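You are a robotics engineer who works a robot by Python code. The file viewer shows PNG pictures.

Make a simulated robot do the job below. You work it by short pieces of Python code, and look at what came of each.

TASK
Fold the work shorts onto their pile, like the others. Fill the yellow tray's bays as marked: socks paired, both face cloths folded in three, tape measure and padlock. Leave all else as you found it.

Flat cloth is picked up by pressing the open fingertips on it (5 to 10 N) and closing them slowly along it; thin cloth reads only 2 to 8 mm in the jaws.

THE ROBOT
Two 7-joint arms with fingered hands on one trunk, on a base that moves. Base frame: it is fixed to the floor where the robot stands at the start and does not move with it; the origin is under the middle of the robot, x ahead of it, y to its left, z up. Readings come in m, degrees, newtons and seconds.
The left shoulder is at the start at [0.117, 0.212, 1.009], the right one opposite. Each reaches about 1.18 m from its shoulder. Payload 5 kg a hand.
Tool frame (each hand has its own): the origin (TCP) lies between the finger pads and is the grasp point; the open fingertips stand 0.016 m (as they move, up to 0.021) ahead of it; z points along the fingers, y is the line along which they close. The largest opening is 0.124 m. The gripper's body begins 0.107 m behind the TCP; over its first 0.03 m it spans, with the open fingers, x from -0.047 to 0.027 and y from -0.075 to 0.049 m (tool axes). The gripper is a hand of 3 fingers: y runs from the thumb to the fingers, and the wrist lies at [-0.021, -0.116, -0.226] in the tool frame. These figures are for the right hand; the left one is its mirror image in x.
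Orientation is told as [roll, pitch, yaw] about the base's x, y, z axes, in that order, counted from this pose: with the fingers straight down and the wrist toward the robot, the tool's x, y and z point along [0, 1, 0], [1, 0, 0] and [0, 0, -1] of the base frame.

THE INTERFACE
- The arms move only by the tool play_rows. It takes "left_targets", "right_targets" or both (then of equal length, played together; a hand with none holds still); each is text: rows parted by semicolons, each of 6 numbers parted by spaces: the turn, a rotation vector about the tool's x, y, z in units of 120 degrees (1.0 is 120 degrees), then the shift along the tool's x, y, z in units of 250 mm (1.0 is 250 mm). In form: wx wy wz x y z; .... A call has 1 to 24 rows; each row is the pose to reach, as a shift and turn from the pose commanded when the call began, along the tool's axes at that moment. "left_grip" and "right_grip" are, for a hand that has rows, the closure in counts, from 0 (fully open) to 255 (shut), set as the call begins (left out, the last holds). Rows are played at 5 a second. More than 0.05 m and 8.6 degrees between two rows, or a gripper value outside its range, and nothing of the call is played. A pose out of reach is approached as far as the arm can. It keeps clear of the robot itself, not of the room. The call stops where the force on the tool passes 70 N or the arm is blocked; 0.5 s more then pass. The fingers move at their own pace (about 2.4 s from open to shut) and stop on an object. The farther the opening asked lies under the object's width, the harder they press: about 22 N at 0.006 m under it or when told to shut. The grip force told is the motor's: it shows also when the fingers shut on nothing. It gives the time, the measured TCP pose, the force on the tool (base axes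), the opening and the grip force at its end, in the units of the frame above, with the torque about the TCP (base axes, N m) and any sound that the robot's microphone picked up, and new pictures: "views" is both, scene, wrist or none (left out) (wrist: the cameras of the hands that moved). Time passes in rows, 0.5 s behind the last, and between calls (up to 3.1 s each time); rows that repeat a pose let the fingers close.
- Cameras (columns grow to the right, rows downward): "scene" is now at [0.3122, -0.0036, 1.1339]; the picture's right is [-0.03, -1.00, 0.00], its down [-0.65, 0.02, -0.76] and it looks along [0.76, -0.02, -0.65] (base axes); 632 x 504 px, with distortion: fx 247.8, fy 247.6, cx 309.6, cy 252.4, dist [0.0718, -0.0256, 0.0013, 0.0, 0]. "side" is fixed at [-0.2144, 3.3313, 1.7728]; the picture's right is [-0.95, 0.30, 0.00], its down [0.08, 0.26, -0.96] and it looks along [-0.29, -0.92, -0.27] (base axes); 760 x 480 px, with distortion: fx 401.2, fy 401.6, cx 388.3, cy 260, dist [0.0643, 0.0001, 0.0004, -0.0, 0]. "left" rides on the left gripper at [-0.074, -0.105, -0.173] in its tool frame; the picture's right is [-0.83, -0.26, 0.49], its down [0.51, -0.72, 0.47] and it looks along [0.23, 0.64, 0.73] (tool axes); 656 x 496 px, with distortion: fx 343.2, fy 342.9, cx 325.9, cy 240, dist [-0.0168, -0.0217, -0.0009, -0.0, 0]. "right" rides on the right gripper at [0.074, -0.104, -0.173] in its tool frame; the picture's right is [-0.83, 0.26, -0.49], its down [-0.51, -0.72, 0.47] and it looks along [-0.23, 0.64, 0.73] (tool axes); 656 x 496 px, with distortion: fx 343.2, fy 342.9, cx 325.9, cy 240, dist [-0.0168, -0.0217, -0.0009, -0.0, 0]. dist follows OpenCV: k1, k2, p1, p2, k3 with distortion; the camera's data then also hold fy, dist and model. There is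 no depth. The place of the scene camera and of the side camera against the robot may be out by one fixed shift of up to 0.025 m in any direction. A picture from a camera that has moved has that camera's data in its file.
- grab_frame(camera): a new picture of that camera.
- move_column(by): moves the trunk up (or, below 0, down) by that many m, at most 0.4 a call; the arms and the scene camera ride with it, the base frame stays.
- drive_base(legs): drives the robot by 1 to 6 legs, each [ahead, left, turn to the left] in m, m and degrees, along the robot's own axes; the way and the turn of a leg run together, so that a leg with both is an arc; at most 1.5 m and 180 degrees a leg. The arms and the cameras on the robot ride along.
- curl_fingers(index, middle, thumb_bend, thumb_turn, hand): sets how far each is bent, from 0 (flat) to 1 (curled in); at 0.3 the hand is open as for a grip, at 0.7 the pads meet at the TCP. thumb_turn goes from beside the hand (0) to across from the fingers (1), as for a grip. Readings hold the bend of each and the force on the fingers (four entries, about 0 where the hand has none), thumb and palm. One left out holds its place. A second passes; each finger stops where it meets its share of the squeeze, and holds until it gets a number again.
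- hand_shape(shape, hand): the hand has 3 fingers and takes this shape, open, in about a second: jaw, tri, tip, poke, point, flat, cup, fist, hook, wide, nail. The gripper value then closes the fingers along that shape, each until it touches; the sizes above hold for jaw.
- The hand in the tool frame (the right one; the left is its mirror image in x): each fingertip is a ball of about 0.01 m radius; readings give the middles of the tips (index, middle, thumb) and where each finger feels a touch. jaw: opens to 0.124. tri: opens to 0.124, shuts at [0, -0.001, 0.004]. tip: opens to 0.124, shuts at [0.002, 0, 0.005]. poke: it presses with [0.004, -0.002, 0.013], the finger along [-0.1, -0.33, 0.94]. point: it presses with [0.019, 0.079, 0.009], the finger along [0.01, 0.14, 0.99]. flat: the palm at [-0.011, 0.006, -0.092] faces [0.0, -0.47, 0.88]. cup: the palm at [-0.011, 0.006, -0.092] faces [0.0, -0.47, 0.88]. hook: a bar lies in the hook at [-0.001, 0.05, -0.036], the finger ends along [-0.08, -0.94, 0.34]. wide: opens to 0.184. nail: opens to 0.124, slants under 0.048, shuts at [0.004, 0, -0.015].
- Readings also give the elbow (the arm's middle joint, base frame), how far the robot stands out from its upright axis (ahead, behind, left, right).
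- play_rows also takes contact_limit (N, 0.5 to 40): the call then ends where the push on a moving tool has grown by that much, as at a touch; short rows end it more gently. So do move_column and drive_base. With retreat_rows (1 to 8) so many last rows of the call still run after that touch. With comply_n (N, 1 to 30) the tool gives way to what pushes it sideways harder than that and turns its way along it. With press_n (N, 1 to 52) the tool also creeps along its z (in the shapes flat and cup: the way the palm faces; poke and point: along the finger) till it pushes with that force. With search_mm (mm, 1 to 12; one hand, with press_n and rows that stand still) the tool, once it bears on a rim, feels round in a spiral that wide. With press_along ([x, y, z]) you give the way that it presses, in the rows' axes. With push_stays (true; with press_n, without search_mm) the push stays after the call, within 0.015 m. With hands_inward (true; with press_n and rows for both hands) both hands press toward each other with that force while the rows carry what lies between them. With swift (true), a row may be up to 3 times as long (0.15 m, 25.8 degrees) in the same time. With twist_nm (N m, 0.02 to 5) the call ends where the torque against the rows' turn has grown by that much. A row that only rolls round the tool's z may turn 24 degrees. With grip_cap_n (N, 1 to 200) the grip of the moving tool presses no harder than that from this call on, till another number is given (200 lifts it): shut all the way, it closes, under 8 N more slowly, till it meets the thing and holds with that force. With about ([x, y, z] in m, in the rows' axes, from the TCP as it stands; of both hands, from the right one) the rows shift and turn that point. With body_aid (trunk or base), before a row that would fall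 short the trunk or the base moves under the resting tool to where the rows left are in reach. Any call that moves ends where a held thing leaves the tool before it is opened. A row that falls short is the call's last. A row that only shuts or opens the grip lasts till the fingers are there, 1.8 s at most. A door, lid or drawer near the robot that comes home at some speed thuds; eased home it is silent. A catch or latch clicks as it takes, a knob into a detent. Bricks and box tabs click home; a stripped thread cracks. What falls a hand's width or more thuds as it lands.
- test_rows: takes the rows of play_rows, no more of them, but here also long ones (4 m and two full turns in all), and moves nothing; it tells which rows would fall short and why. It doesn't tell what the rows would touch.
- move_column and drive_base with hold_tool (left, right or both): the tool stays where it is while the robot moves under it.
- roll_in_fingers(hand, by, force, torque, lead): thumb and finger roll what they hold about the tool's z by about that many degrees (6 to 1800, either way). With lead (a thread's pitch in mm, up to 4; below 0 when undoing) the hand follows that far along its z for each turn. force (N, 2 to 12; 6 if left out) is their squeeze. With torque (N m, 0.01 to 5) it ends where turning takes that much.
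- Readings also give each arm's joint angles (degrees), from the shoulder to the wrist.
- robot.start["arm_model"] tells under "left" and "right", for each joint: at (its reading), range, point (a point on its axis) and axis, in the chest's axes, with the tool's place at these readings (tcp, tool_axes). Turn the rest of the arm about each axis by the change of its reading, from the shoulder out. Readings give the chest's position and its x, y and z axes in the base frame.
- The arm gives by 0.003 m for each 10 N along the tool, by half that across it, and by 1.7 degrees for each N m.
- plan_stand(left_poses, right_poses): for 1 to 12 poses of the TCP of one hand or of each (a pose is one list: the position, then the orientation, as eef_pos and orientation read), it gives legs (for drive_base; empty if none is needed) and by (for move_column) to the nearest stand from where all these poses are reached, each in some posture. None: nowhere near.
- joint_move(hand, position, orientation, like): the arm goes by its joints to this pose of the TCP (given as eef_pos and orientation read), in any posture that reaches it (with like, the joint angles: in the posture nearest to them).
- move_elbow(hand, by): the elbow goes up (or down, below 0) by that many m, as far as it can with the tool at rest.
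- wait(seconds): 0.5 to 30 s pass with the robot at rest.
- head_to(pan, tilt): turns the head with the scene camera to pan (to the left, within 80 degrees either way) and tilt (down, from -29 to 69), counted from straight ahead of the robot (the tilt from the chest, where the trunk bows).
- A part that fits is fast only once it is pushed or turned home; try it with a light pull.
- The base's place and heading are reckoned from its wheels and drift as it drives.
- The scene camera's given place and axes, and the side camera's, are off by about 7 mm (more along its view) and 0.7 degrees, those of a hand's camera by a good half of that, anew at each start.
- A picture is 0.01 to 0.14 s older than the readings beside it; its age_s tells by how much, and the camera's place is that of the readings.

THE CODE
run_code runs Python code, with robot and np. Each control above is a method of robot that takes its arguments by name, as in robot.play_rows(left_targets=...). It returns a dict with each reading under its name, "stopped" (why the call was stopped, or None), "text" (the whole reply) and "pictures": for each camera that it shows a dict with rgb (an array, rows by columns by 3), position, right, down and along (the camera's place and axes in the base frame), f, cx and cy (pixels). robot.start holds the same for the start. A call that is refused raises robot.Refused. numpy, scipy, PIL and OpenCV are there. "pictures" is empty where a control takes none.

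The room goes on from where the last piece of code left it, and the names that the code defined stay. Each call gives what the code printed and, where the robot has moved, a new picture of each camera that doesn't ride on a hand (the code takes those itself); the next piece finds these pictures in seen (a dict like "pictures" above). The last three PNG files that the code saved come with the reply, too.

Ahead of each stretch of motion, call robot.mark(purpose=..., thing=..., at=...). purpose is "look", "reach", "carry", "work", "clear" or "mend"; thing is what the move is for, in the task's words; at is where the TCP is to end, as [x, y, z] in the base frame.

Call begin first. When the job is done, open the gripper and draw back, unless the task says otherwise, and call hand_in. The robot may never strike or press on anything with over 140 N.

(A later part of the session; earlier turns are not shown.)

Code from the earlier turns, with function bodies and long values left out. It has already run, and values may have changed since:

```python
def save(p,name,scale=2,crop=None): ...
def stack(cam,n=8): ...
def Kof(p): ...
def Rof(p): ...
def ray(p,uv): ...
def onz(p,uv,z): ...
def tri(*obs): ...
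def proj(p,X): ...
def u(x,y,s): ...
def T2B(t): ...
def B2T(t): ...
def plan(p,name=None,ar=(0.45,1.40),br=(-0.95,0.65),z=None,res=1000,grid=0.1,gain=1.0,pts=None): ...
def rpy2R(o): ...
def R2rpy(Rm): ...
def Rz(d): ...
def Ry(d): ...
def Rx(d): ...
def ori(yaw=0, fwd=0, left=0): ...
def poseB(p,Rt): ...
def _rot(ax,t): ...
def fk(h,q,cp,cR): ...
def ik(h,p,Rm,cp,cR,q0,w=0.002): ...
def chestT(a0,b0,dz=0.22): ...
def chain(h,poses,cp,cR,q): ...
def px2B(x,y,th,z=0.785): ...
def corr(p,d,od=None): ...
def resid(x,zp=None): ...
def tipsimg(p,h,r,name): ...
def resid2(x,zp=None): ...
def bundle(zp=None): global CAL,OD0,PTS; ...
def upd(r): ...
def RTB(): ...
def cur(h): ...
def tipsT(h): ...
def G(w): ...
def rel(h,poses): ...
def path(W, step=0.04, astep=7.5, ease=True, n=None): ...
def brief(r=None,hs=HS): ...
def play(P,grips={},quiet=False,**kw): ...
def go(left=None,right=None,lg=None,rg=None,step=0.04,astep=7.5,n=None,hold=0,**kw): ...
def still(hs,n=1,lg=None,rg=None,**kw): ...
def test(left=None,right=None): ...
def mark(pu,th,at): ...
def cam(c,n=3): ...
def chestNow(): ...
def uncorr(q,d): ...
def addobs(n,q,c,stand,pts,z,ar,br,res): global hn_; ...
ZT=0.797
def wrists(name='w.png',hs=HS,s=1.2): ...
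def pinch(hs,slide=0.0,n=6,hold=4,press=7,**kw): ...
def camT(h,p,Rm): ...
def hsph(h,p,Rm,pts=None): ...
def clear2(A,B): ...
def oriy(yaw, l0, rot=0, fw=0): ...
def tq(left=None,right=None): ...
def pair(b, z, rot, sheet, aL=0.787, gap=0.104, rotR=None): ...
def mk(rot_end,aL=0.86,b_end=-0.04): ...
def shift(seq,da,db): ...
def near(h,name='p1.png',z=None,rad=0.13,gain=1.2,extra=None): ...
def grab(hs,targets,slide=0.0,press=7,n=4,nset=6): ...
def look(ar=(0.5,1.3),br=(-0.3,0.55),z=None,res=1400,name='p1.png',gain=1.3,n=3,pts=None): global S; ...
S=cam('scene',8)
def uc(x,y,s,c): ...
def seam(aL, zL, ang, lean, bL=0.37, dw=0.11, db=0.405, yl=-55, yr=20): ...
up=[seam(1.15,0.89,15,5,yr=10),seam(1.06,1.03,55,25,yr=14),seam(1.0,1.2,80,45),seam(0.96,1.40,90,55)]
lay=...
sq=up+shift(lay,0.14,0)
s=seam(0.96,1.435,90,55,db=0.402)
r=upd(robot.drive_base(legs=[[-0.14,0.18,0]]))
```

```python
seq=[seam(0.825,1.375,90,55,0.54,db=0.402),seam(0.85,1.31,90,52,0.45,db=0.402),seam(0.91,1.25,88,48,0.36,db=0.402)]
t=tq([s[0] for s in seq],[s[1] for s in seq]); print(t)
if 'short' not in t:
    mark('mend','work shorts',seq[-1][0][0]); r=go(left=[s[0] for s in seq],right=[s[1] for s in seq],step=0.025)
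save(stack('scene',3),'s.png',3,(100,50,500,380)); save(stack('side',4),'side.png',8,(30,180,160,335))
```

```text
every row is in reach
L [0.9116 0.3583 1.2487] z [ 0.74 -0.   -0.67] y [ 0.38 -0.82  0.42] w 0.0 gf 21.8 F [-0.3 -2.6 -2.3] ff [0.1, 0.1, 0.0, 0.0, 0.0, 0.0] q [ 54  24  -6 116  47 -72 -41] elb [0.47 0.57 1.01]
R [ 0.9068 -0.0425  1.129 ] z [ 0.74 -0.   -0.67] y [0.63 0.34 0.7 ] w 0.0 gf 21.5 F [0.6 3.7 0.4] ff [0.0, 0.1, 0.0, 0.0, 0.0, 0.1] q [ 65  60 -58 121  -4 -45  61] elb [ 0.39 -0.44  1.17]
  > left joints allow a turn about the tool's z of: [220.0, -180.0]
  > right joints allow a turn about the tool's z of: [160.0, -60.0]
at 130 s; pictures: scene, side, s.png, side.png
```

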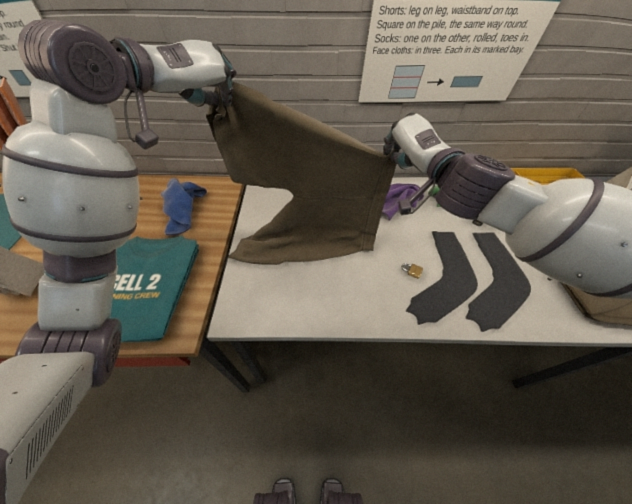

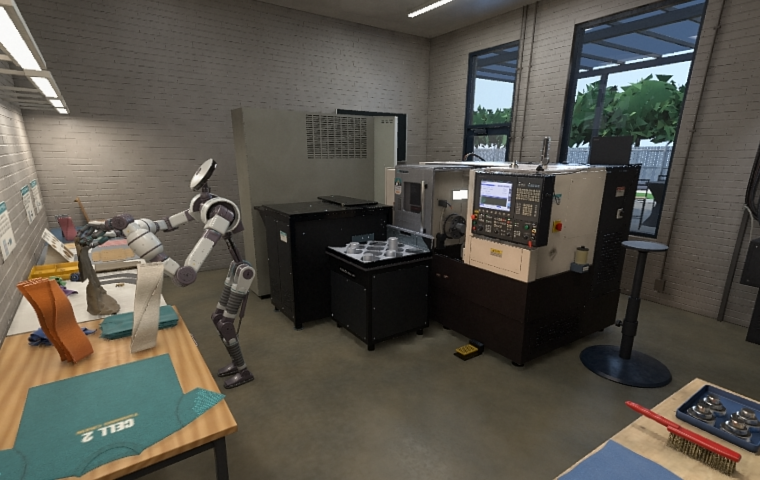

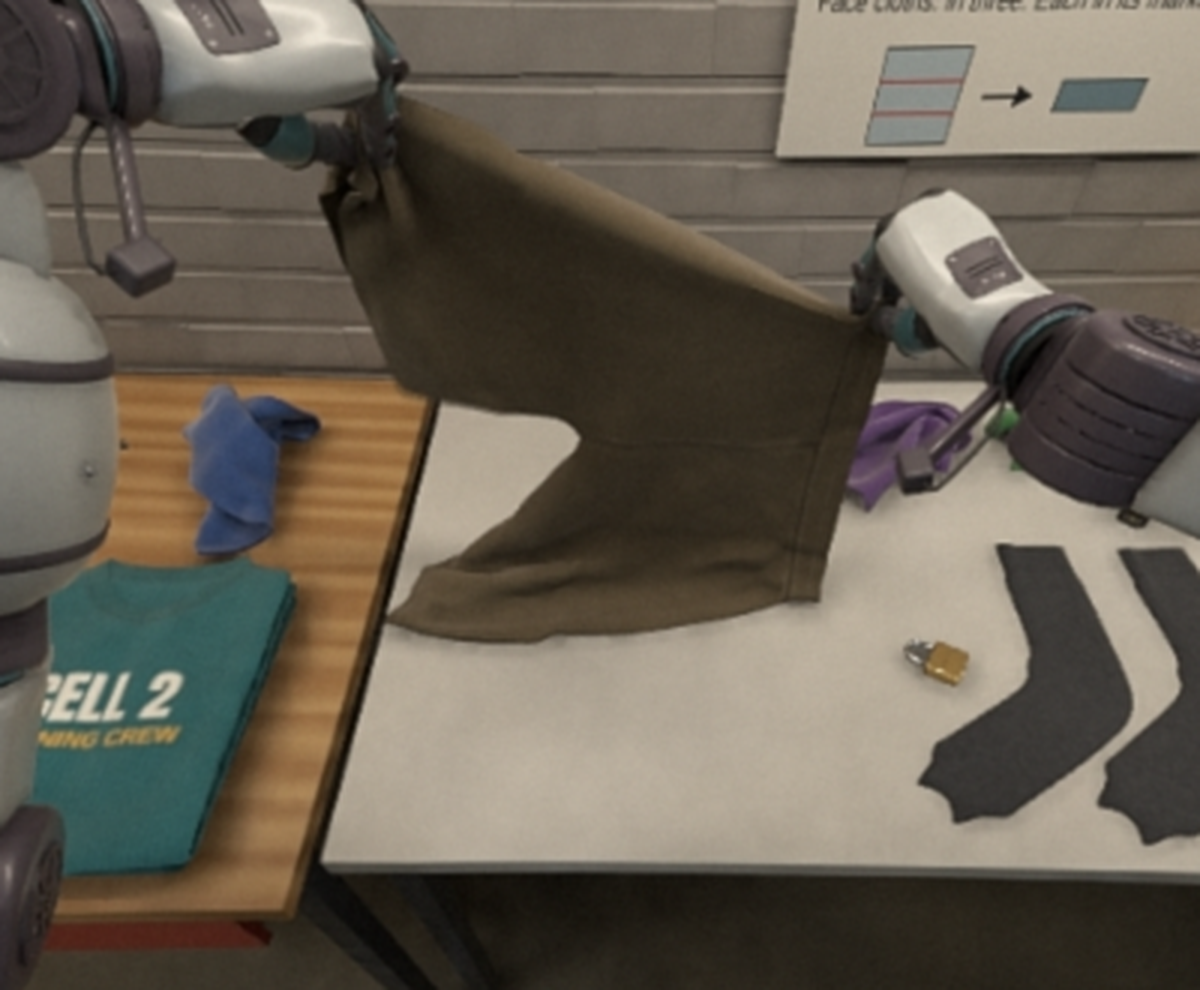

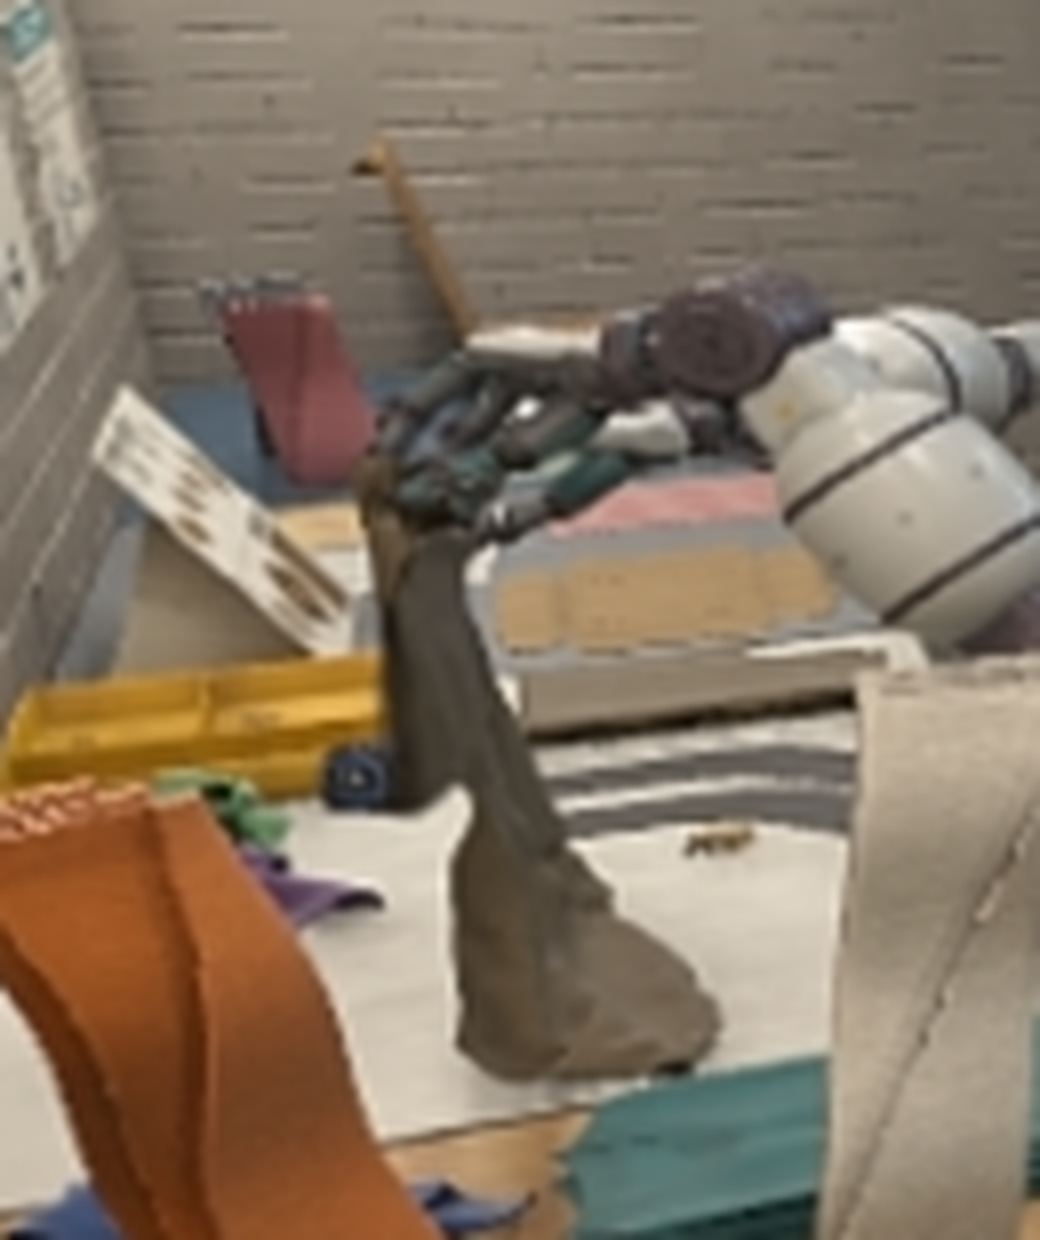

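```python
SD=stack('side',8); cr_=(30,180)
def sdpx(X): return (proj(SD,T2B(np.array(X,float)))[0]-cr_+.5)*8-.5
print('padlock',sdpx([0.775,-0.155,0.805]),'seen 718,842'); print('cuff1',sdpx([0.95,-0.27,0.8]),'seen 474,848'); print('purple tip',sdpx([1.0,-0.125,0.81]),'seen 383,900')
print('L',sdpx(cur('left')[0]),'R',sdpx(cur('right')[0]))
for X in ([0.93,0.22,0.98],[0.95,0.25,0.8],[0.95,0.35,0.8],[0.95,0.44,0.8],[0.8,0.44,0.8]): print(X,sdpx(X))
save(SD,'side.png',20,(75,270,130,322))
look(ar=(0.65,1.15),br=(-0.2,0.55),res=1800)
```

```text
padlock [699.4508 835.9941] seen 718,842
cuff1 [445.6601 845.2031] seen 474,848
purple tip [365.5981 892.4376] seen 383,900
L [383.8648 474.1112] R [430.2322 527.3765]
[0.93, 0.22, 0.98] [431.3161 790.337 ]
[0.95, 0.25, 0.8] [ 445.4872 1029.8839]
[0.95, 0.35, 0.8] [ 445.3159 1072.5116]
[0.95, 0.44, 0.8] [ 445.1059 1113.3065]
[0.8, 0.44, 0.8] [ 706.5455 1062.8009]
at 132 s; pictures: side.png, p1.png
```

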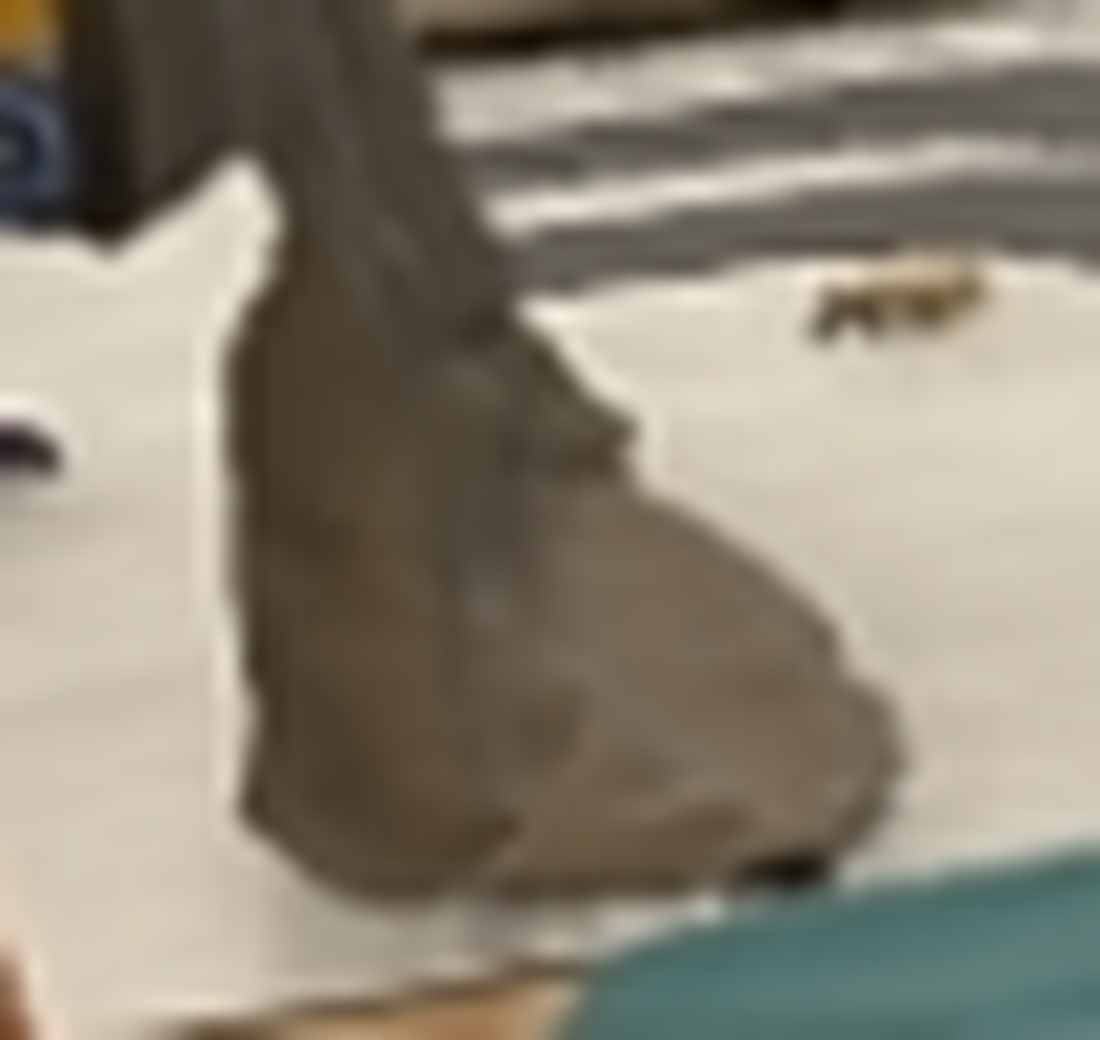

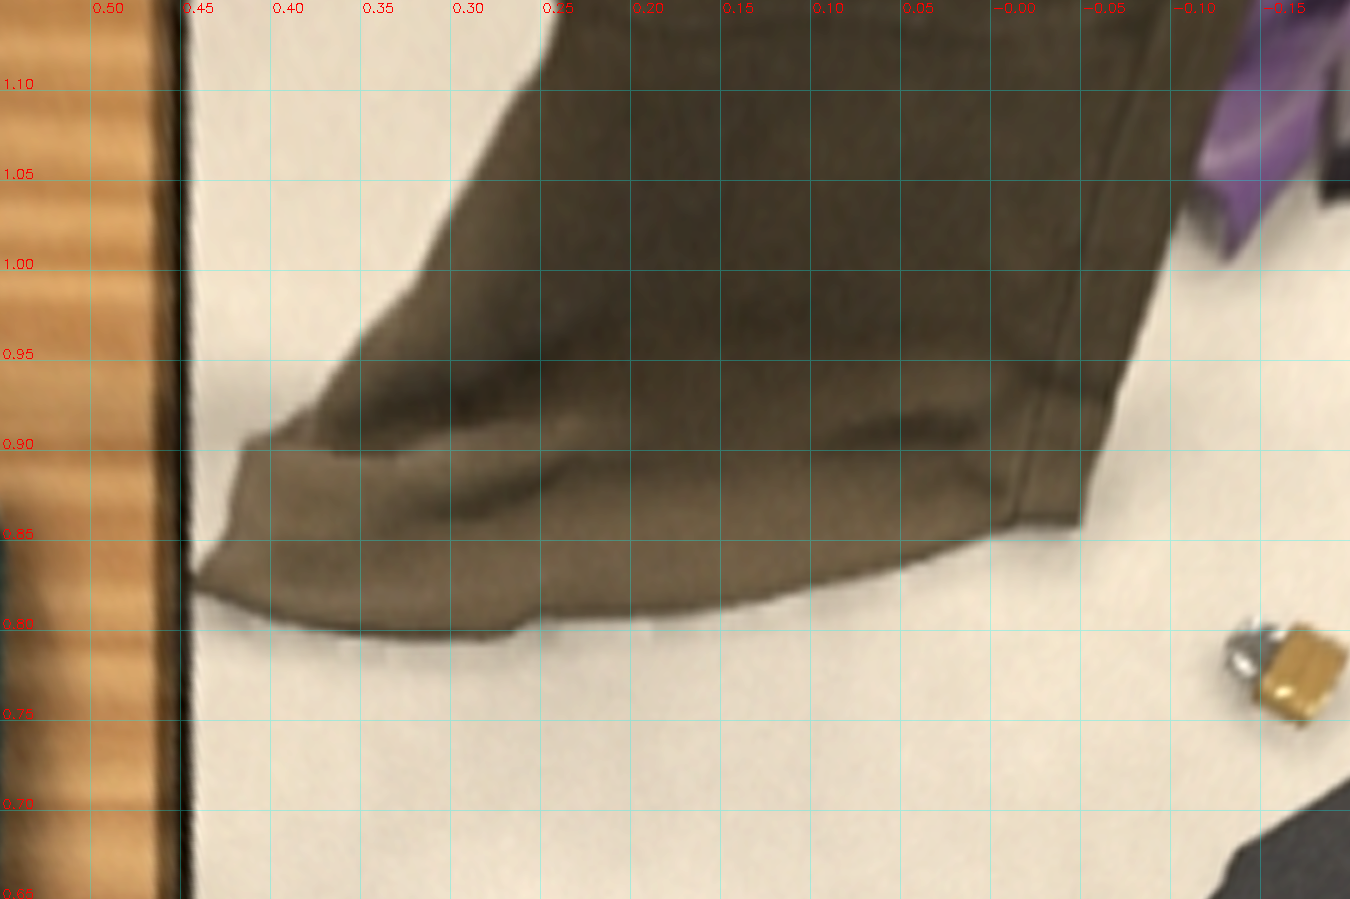

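```python
seq=[seam(0.85,1.185,92,48,0.34,db=0.40),seam(0.815,1.095,92,45,0.325,db=0.40)]
t=tq([s[0] for s in seq],[s[1] for s in seq]); print(t)
if 'short' not in t:
    mark('mend','work shorts',seq[-1][0][0]); r=go(left=[s[0] for s in seq],right=[s[1] for s in seq],step=0.025)
save(stack('scene',3),'s.png',3,(100,80,500,380)); save(stack('side',4),'side.png',10,(50,230,160,335))
```

```text
every row is in reach
L [0.8144 0.324  1.0962] z [ 0.71  0.01 -0.7 ] y [ 0.41 -0.82  0.41] w 0.0 gf 21.9 F [ 0.  -2.5 -1.4] ff [0.1, 0.0, 0.0, 0.0, 0.0, 0.1] q [ 31  23  -6 128  39 -65 -40] elb [0.32 0.56 0.92]
R [ 0.819  -0.0747  0.9748] z [ 0.71  0.01 -0.71] y [0.66 0.34 0.67] w 0.0 gf 21.7 F [0.2 3.  0.8] ff [0.0, 0.1, 0.0, 0.1, 0.0, 0.0] q [ 45  65 -57 123 -28 -40  78] elb [ 0.3  -0.47  1.14]
  > left joints allow a turn about the tool's z of: [250.0, -180.0]
  > right joints allow a turn about the tool's z of: [180.0, -70.0]
at 135 s; pictures: scene, side, s.png, side.png
```

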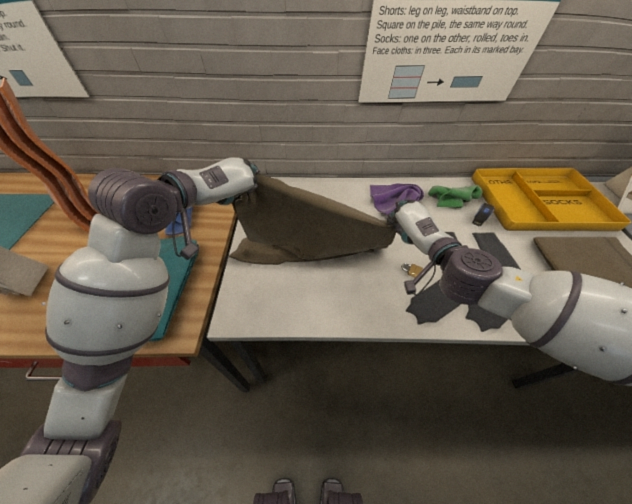

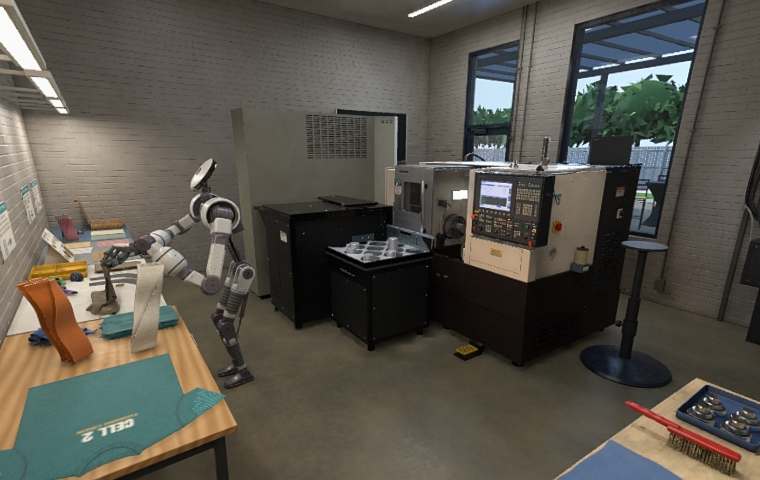

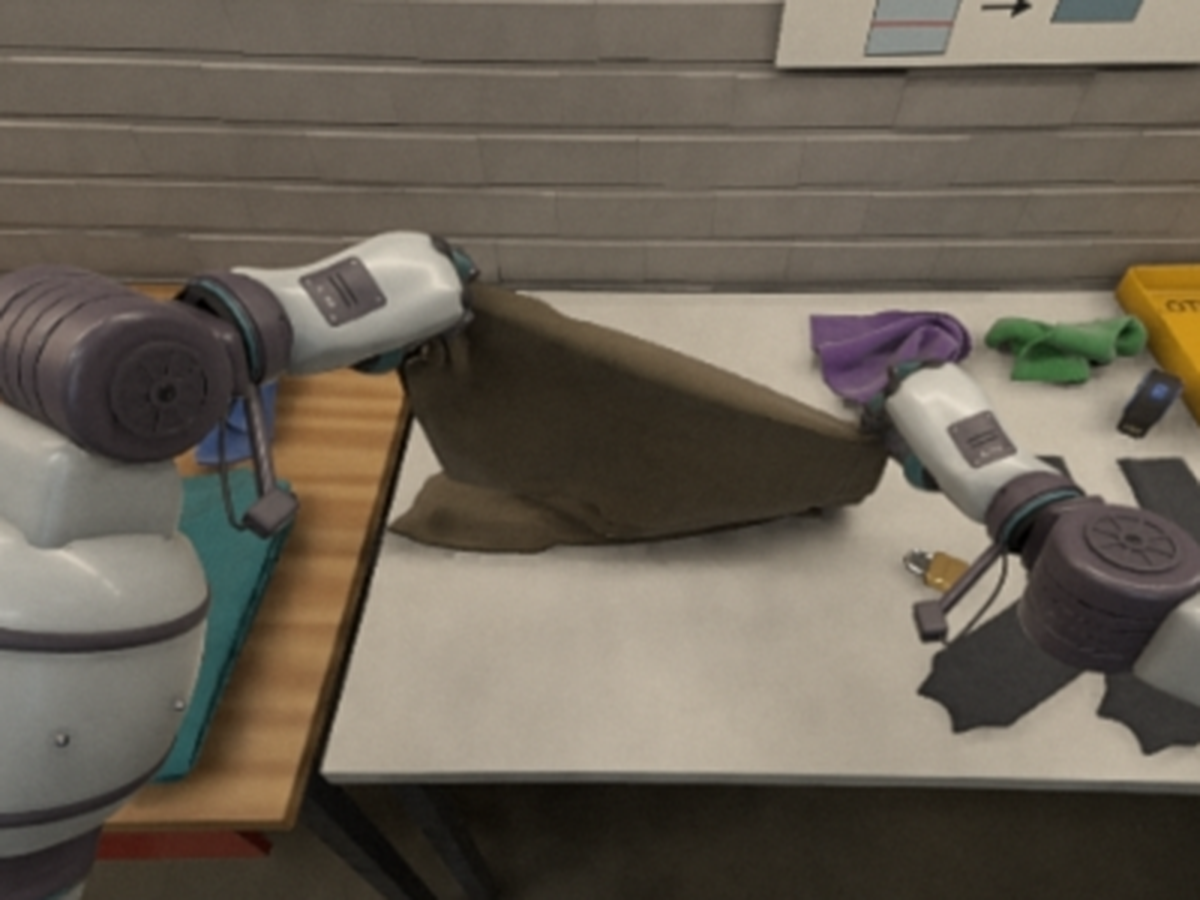

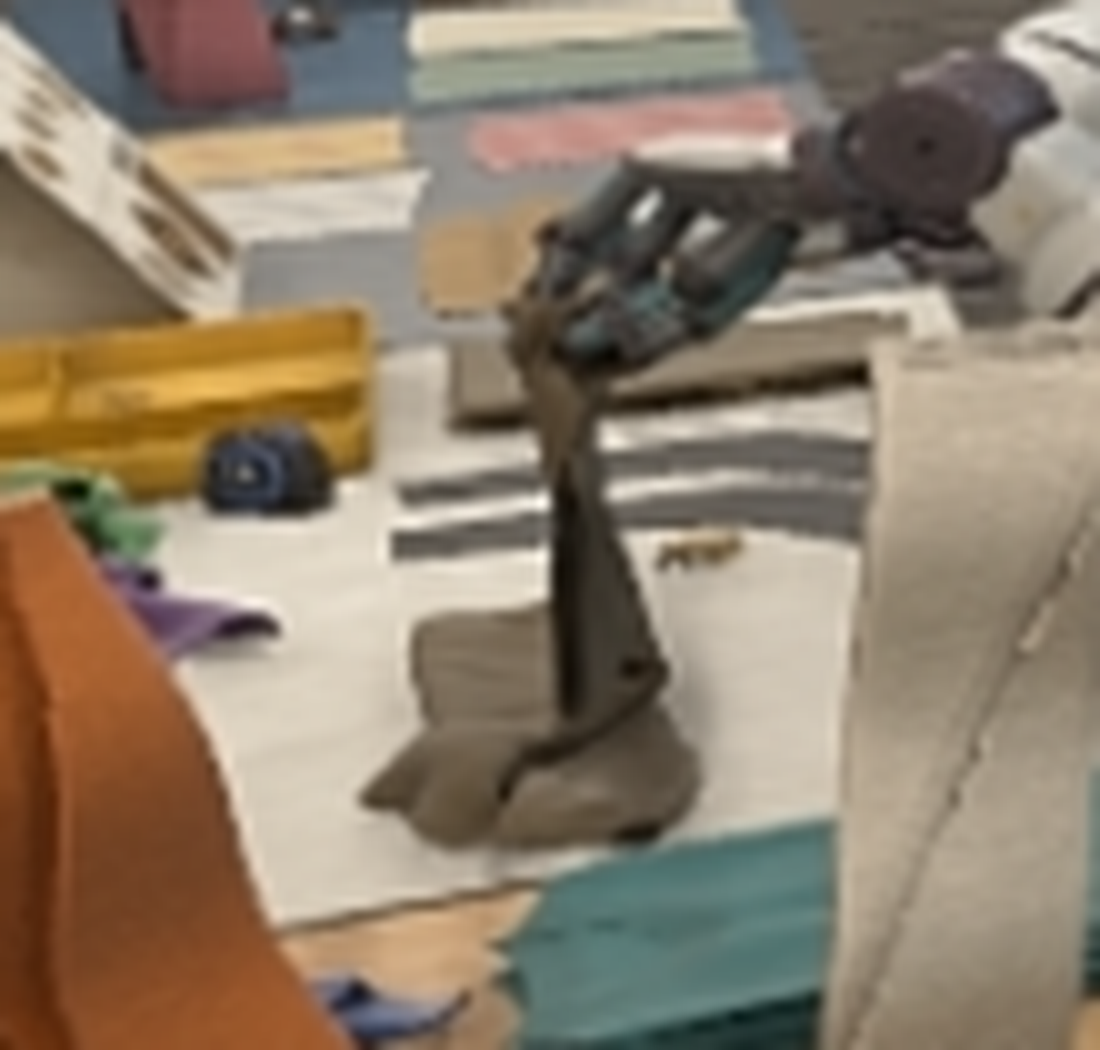

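```python
WL=[([0.73,0.335,0.99],ori(-58,50)),([0.65,0.34,0.86],ori(-62,55))]
WR=[([0.775,-0.065,0.915],ori(22,45)),([0.73,-0.055,0.86],ori(25,45))]
t=tq(WL,WR); print(t)
if 'short' not in t:
    mark('mend','work shorts',WL[-1][0]); r=go(left=WL,right=WR,step=0.025)
    r=still(['left'],3,lg=G(0.04),quiet=True)
    WL=[([0.64,0.355,0.90],ori(-60,48)),([0.80,0.36,0.97],ori(-35,15)),([0.93,0.31,0.95],ori(-20,3))]
    t=tq(WL); print(t)
    if 'short' not in t: r=go(left=WL)
look(ar=(0.5,1.15),br=(-0.2,0.55),res=1800); L7=cam('left'); save(L7,'l.png',2)
```

```text
every row is in reach
L [0.6482 0.3408 0.8606] z [ 0.82 -0.   -0.58] y [ 0.27 -0.88  0.39] w 0.0 gf 22.3 F [ 0.1 -0.3 -0.7] ff [0.0, 0.0, 0.1, 0.0, 0.0, 0.0] q [ -8  33  -9 128  47 -20 -70] elb [0.04 0.63 0.95]
R [ 0.7295 -0.0561  0.8591] z [ 0.71 -0.   -0.71] y [0.64 0.42 0.64] w 0.0 gf 22.5 F [0.6 0.5 0.3] ff [0.1, 0.0, 0.1, 0.0, 0.0, 0.0] q [ 31  63 -59 122 -50 -41  86] elb [ 0.25 -0.46  1.1 ]
  > left joints allow a turn about the tool's z of: [210.0, -50.0]
  > right joints allow a turn about the tool's z of: [210.0, -90.0]
every row is in reach
L [0.9304 0.3093 0.9488] z [ 0.05  0.   -1.  ] y [ 0.94 -0.34  0.05] w 0.0398 gf 0.1 F [ 0.4 -0.1  0.1] ff [0.2, 0.1, 0.0, 0.0, 0.1, 0.0] q [ 48  13 -14  96  22 -83  -2] elb [0.44 0.48 0.95]
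  > left joints allow a turn about the tool's z of: [190.0, -130.0]
at 143 s; pictures: scene, side, p1.png, l.png
```

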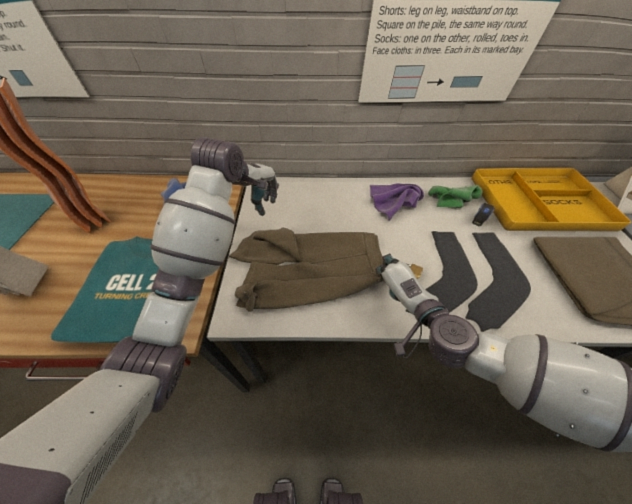

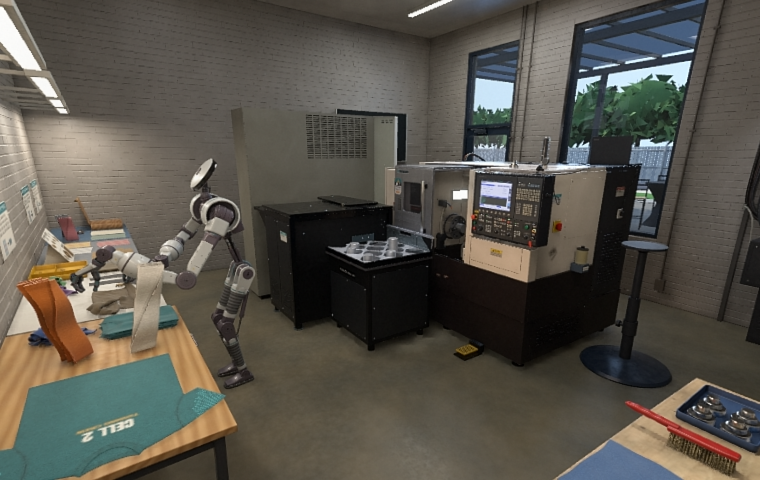

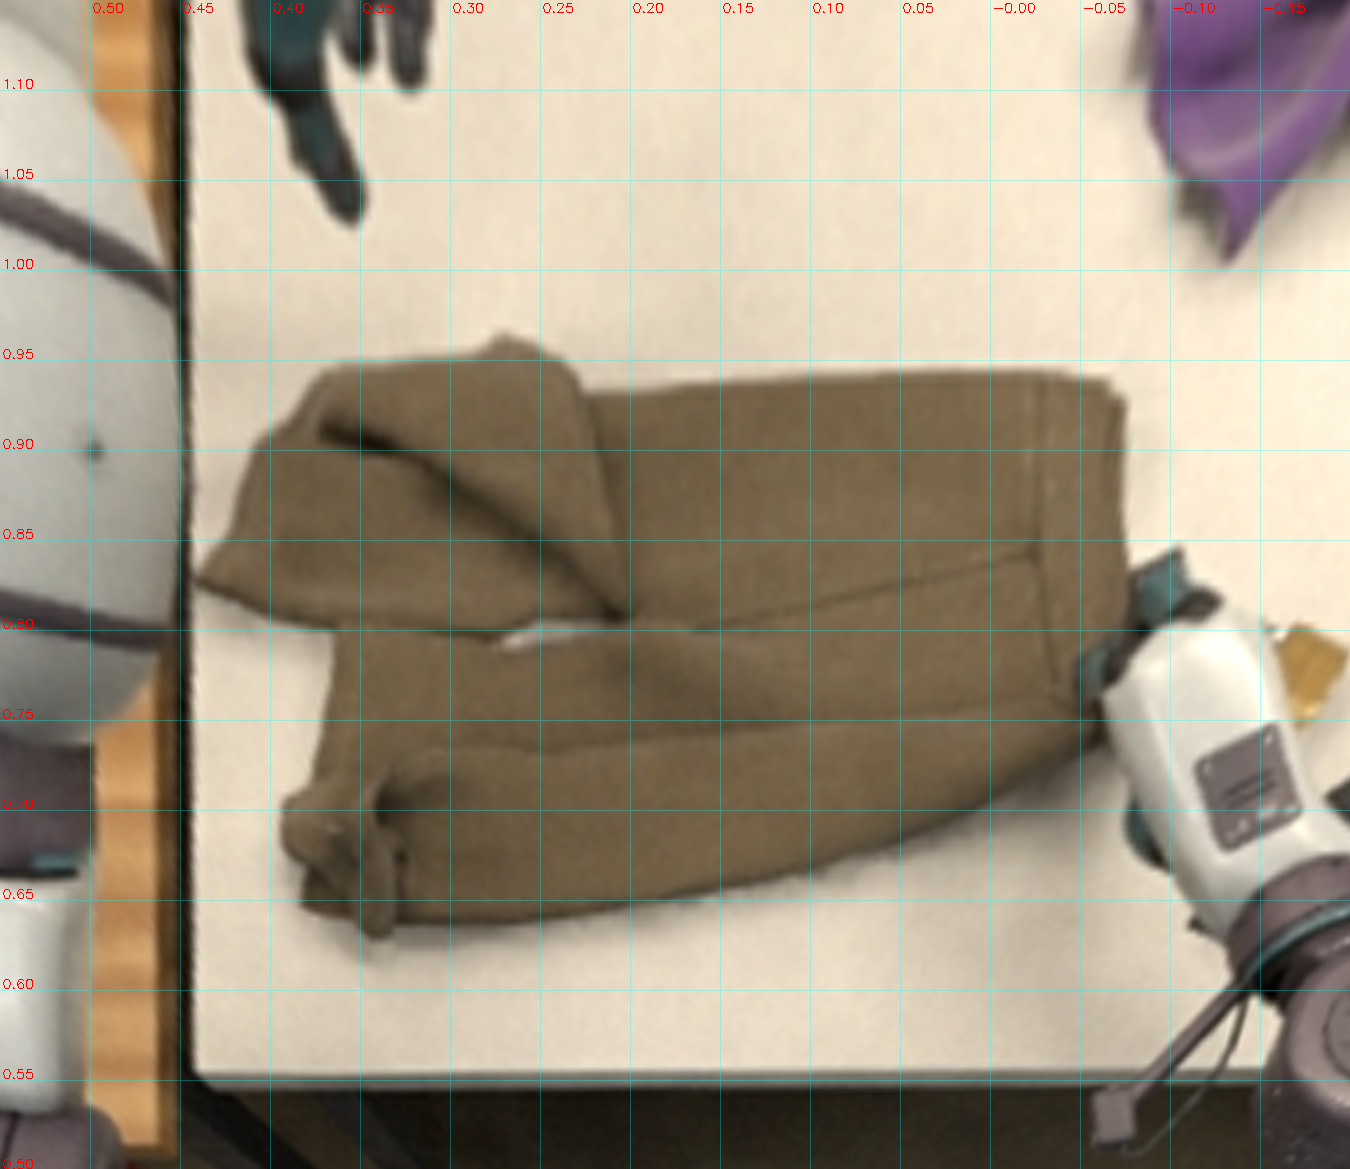

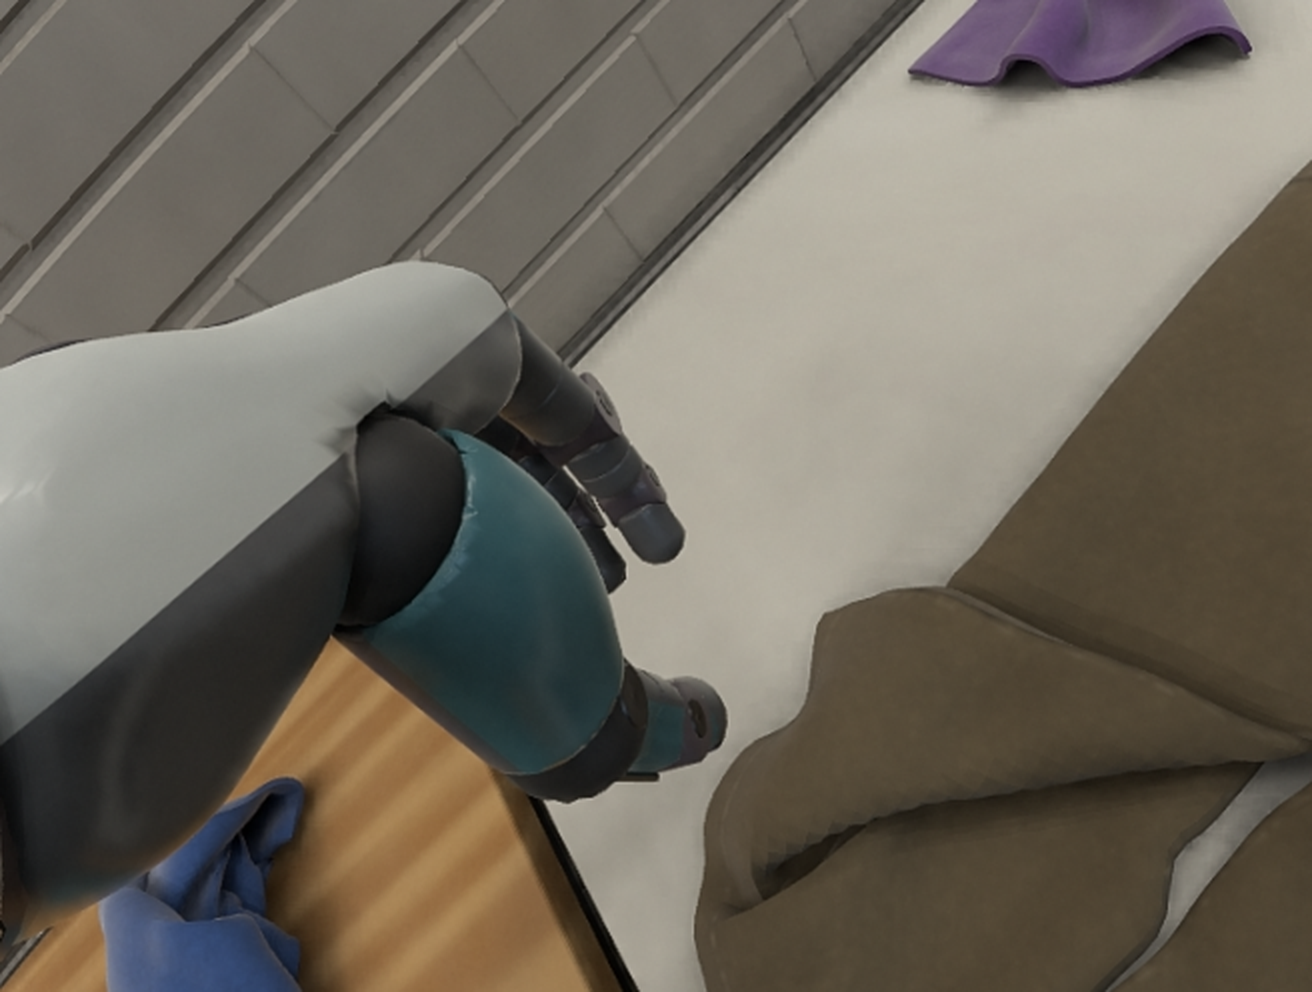

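```python
def ppx(P,x,y,ar,br,res,z=None): return proj(P,T2B([ar[1]-y/res,br[1]-x/res,ZT if z is None else z]))[0]
for n,a,b in (('I',(502,334),(822,614)),('C',(630,612),(1305,748))):
    X,e=tri((S,ppx(S,*a,(0.5,1.15),(-0.2,0.55),1800)),(L7,u(*b,2))); print(n,B2T(X),e)
mark('mend','work shorts',[0.95,0.275,0.865])
r=go(left=[([0.95,0.275,0.872],ori(-25,-8))])
L8=near('left',z=0.815)
```

```text
I [0.9724 0.2702 0.7903] [0.0024, 0.0024]
C [0.801  0.197  0.8114] [0.0026, 0.0026]
L [0.9502 0.275  0.8738] z [-0.14 -0.   -0.99] y [ 0.9  -0.42 -0.13] w 0.0398 gf 0.1 F [0.3 0.  0.1] ff [0.0, 0.0, 0.1, 0.1, 0.0, 0.1] q [ 54  13 -22  80  30 -81  -4] elb [0.48 0.47 0.98]
  > left joints allow a turn about the tool's z of: [90.0, -150.0]
at 145 s; pictures: scene, side, p1.png
```

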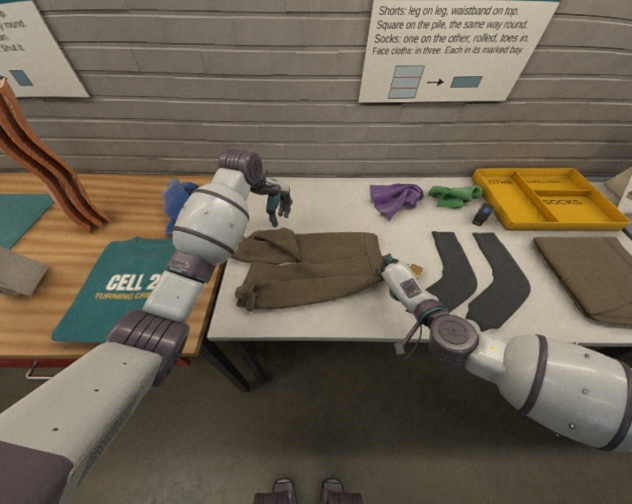

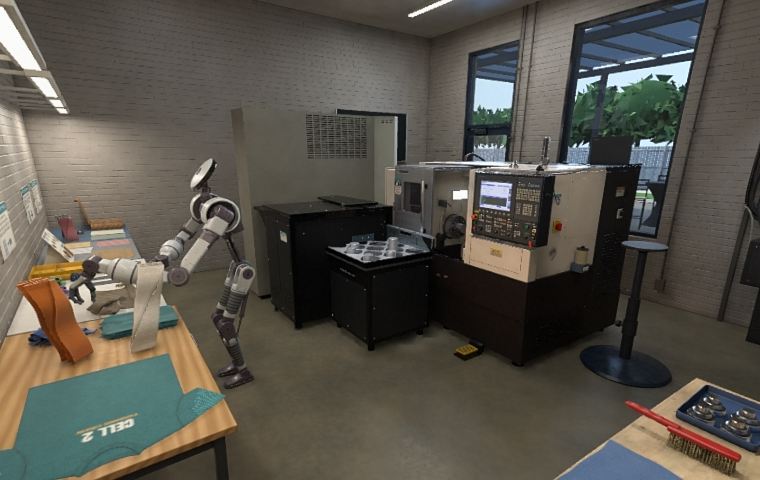

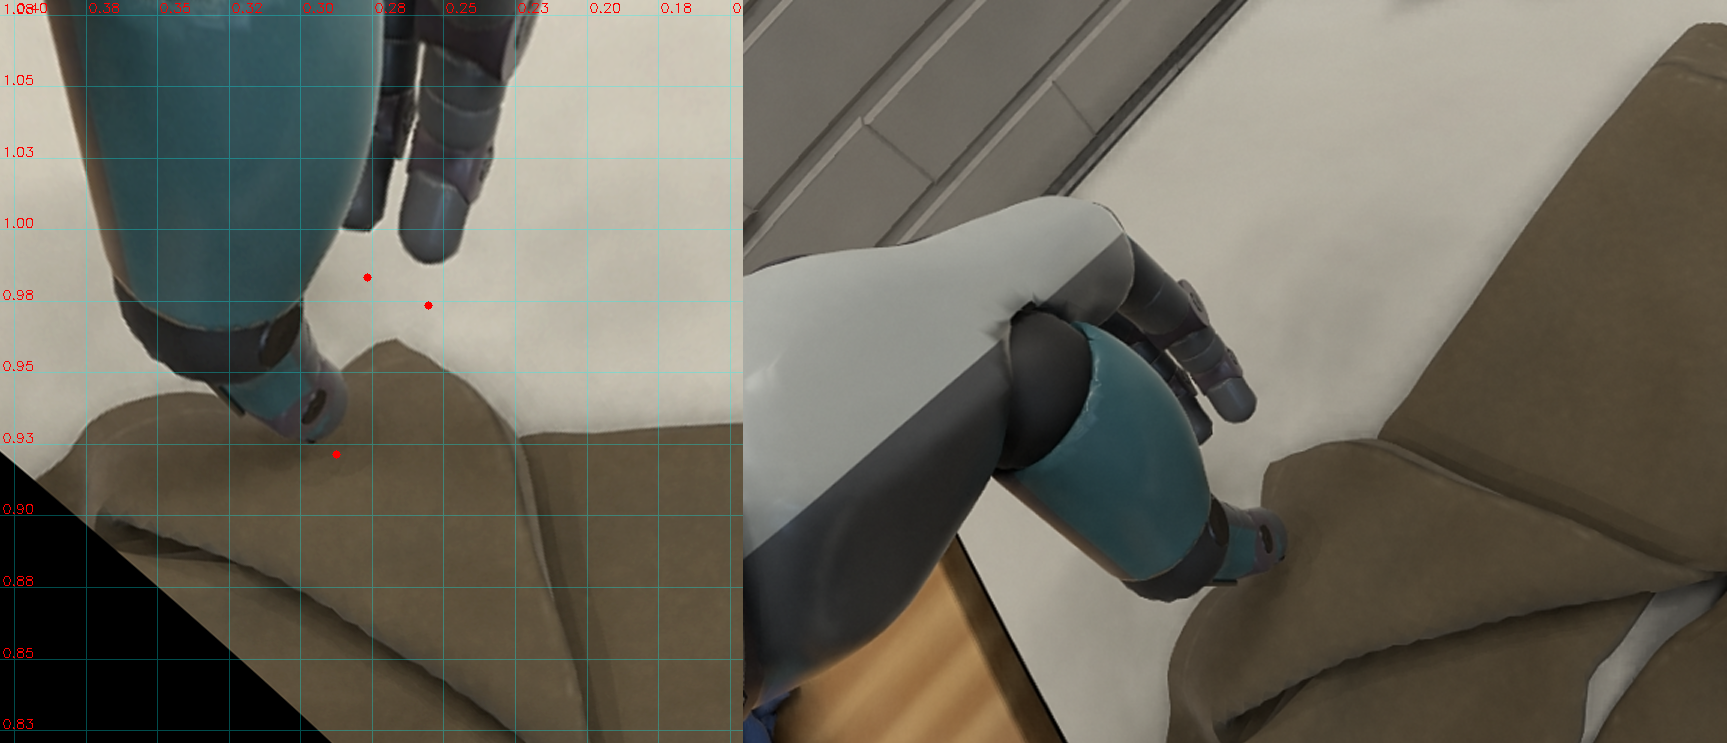

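```python
mark('mend','work shorts',[0.96,0.268,0.825])
r=grab(['left'],[([0.959,0.268,0.835],ori(-25,-6))],slide=0.008,press=6)
r=go(left=[([0.972,0.275,0.85],ori(-20,0)),([0.985,0.33,0.87],ori(0,0))],step=0.02)
look(ar=(0.5,1.15),br=(-0.2,0.55),res=1800); wrists(hs=['left'],s=1.5)
```

```text
contact [array([0.9583, 0.2671, 0.8236])] [5.3]
L [0.9652 0.2643 0.8212] z [-0.1  -0.   -0.99] y [ 0.9  -0.42 -0.09] w 0.0 gf 19.4 F [0.2 0.3 5.1] ff [5.6, 0.0, 0.1, 0.0, 0.0, 0.0] q [ 52  11 -23  74  29 -73  -6] elb [0.48 0.46 0.98]
  > left_mean force: [0.71, 0.03, 3.31]
  > left_touch: [[-0.003, 0.0041, 0.01], -, -]
  > right_mean force: [0.06, 0.21, 0.07]
  > left joints allow a turn about the tool's z of: [80.0, -130.0]
L [0.9844 0.3302 0.8676] z [-0.  0. -1.] y [ 1.   -0.01 -0.  ] w 0.0 gf 21.6 F [ 0.2 -0.1 -0.1] ff [0.0, 0.1, 0.0, 0.0, 0.0, 0.0] q [ 50  13 -20  82  12 -76  18] elb [0.46 0.47 0.97]
  > left joints allow a turn about the tool's z of: [110.0, -130.0]
at 153 s; pictures: scene, side, p1.png, w.png
```

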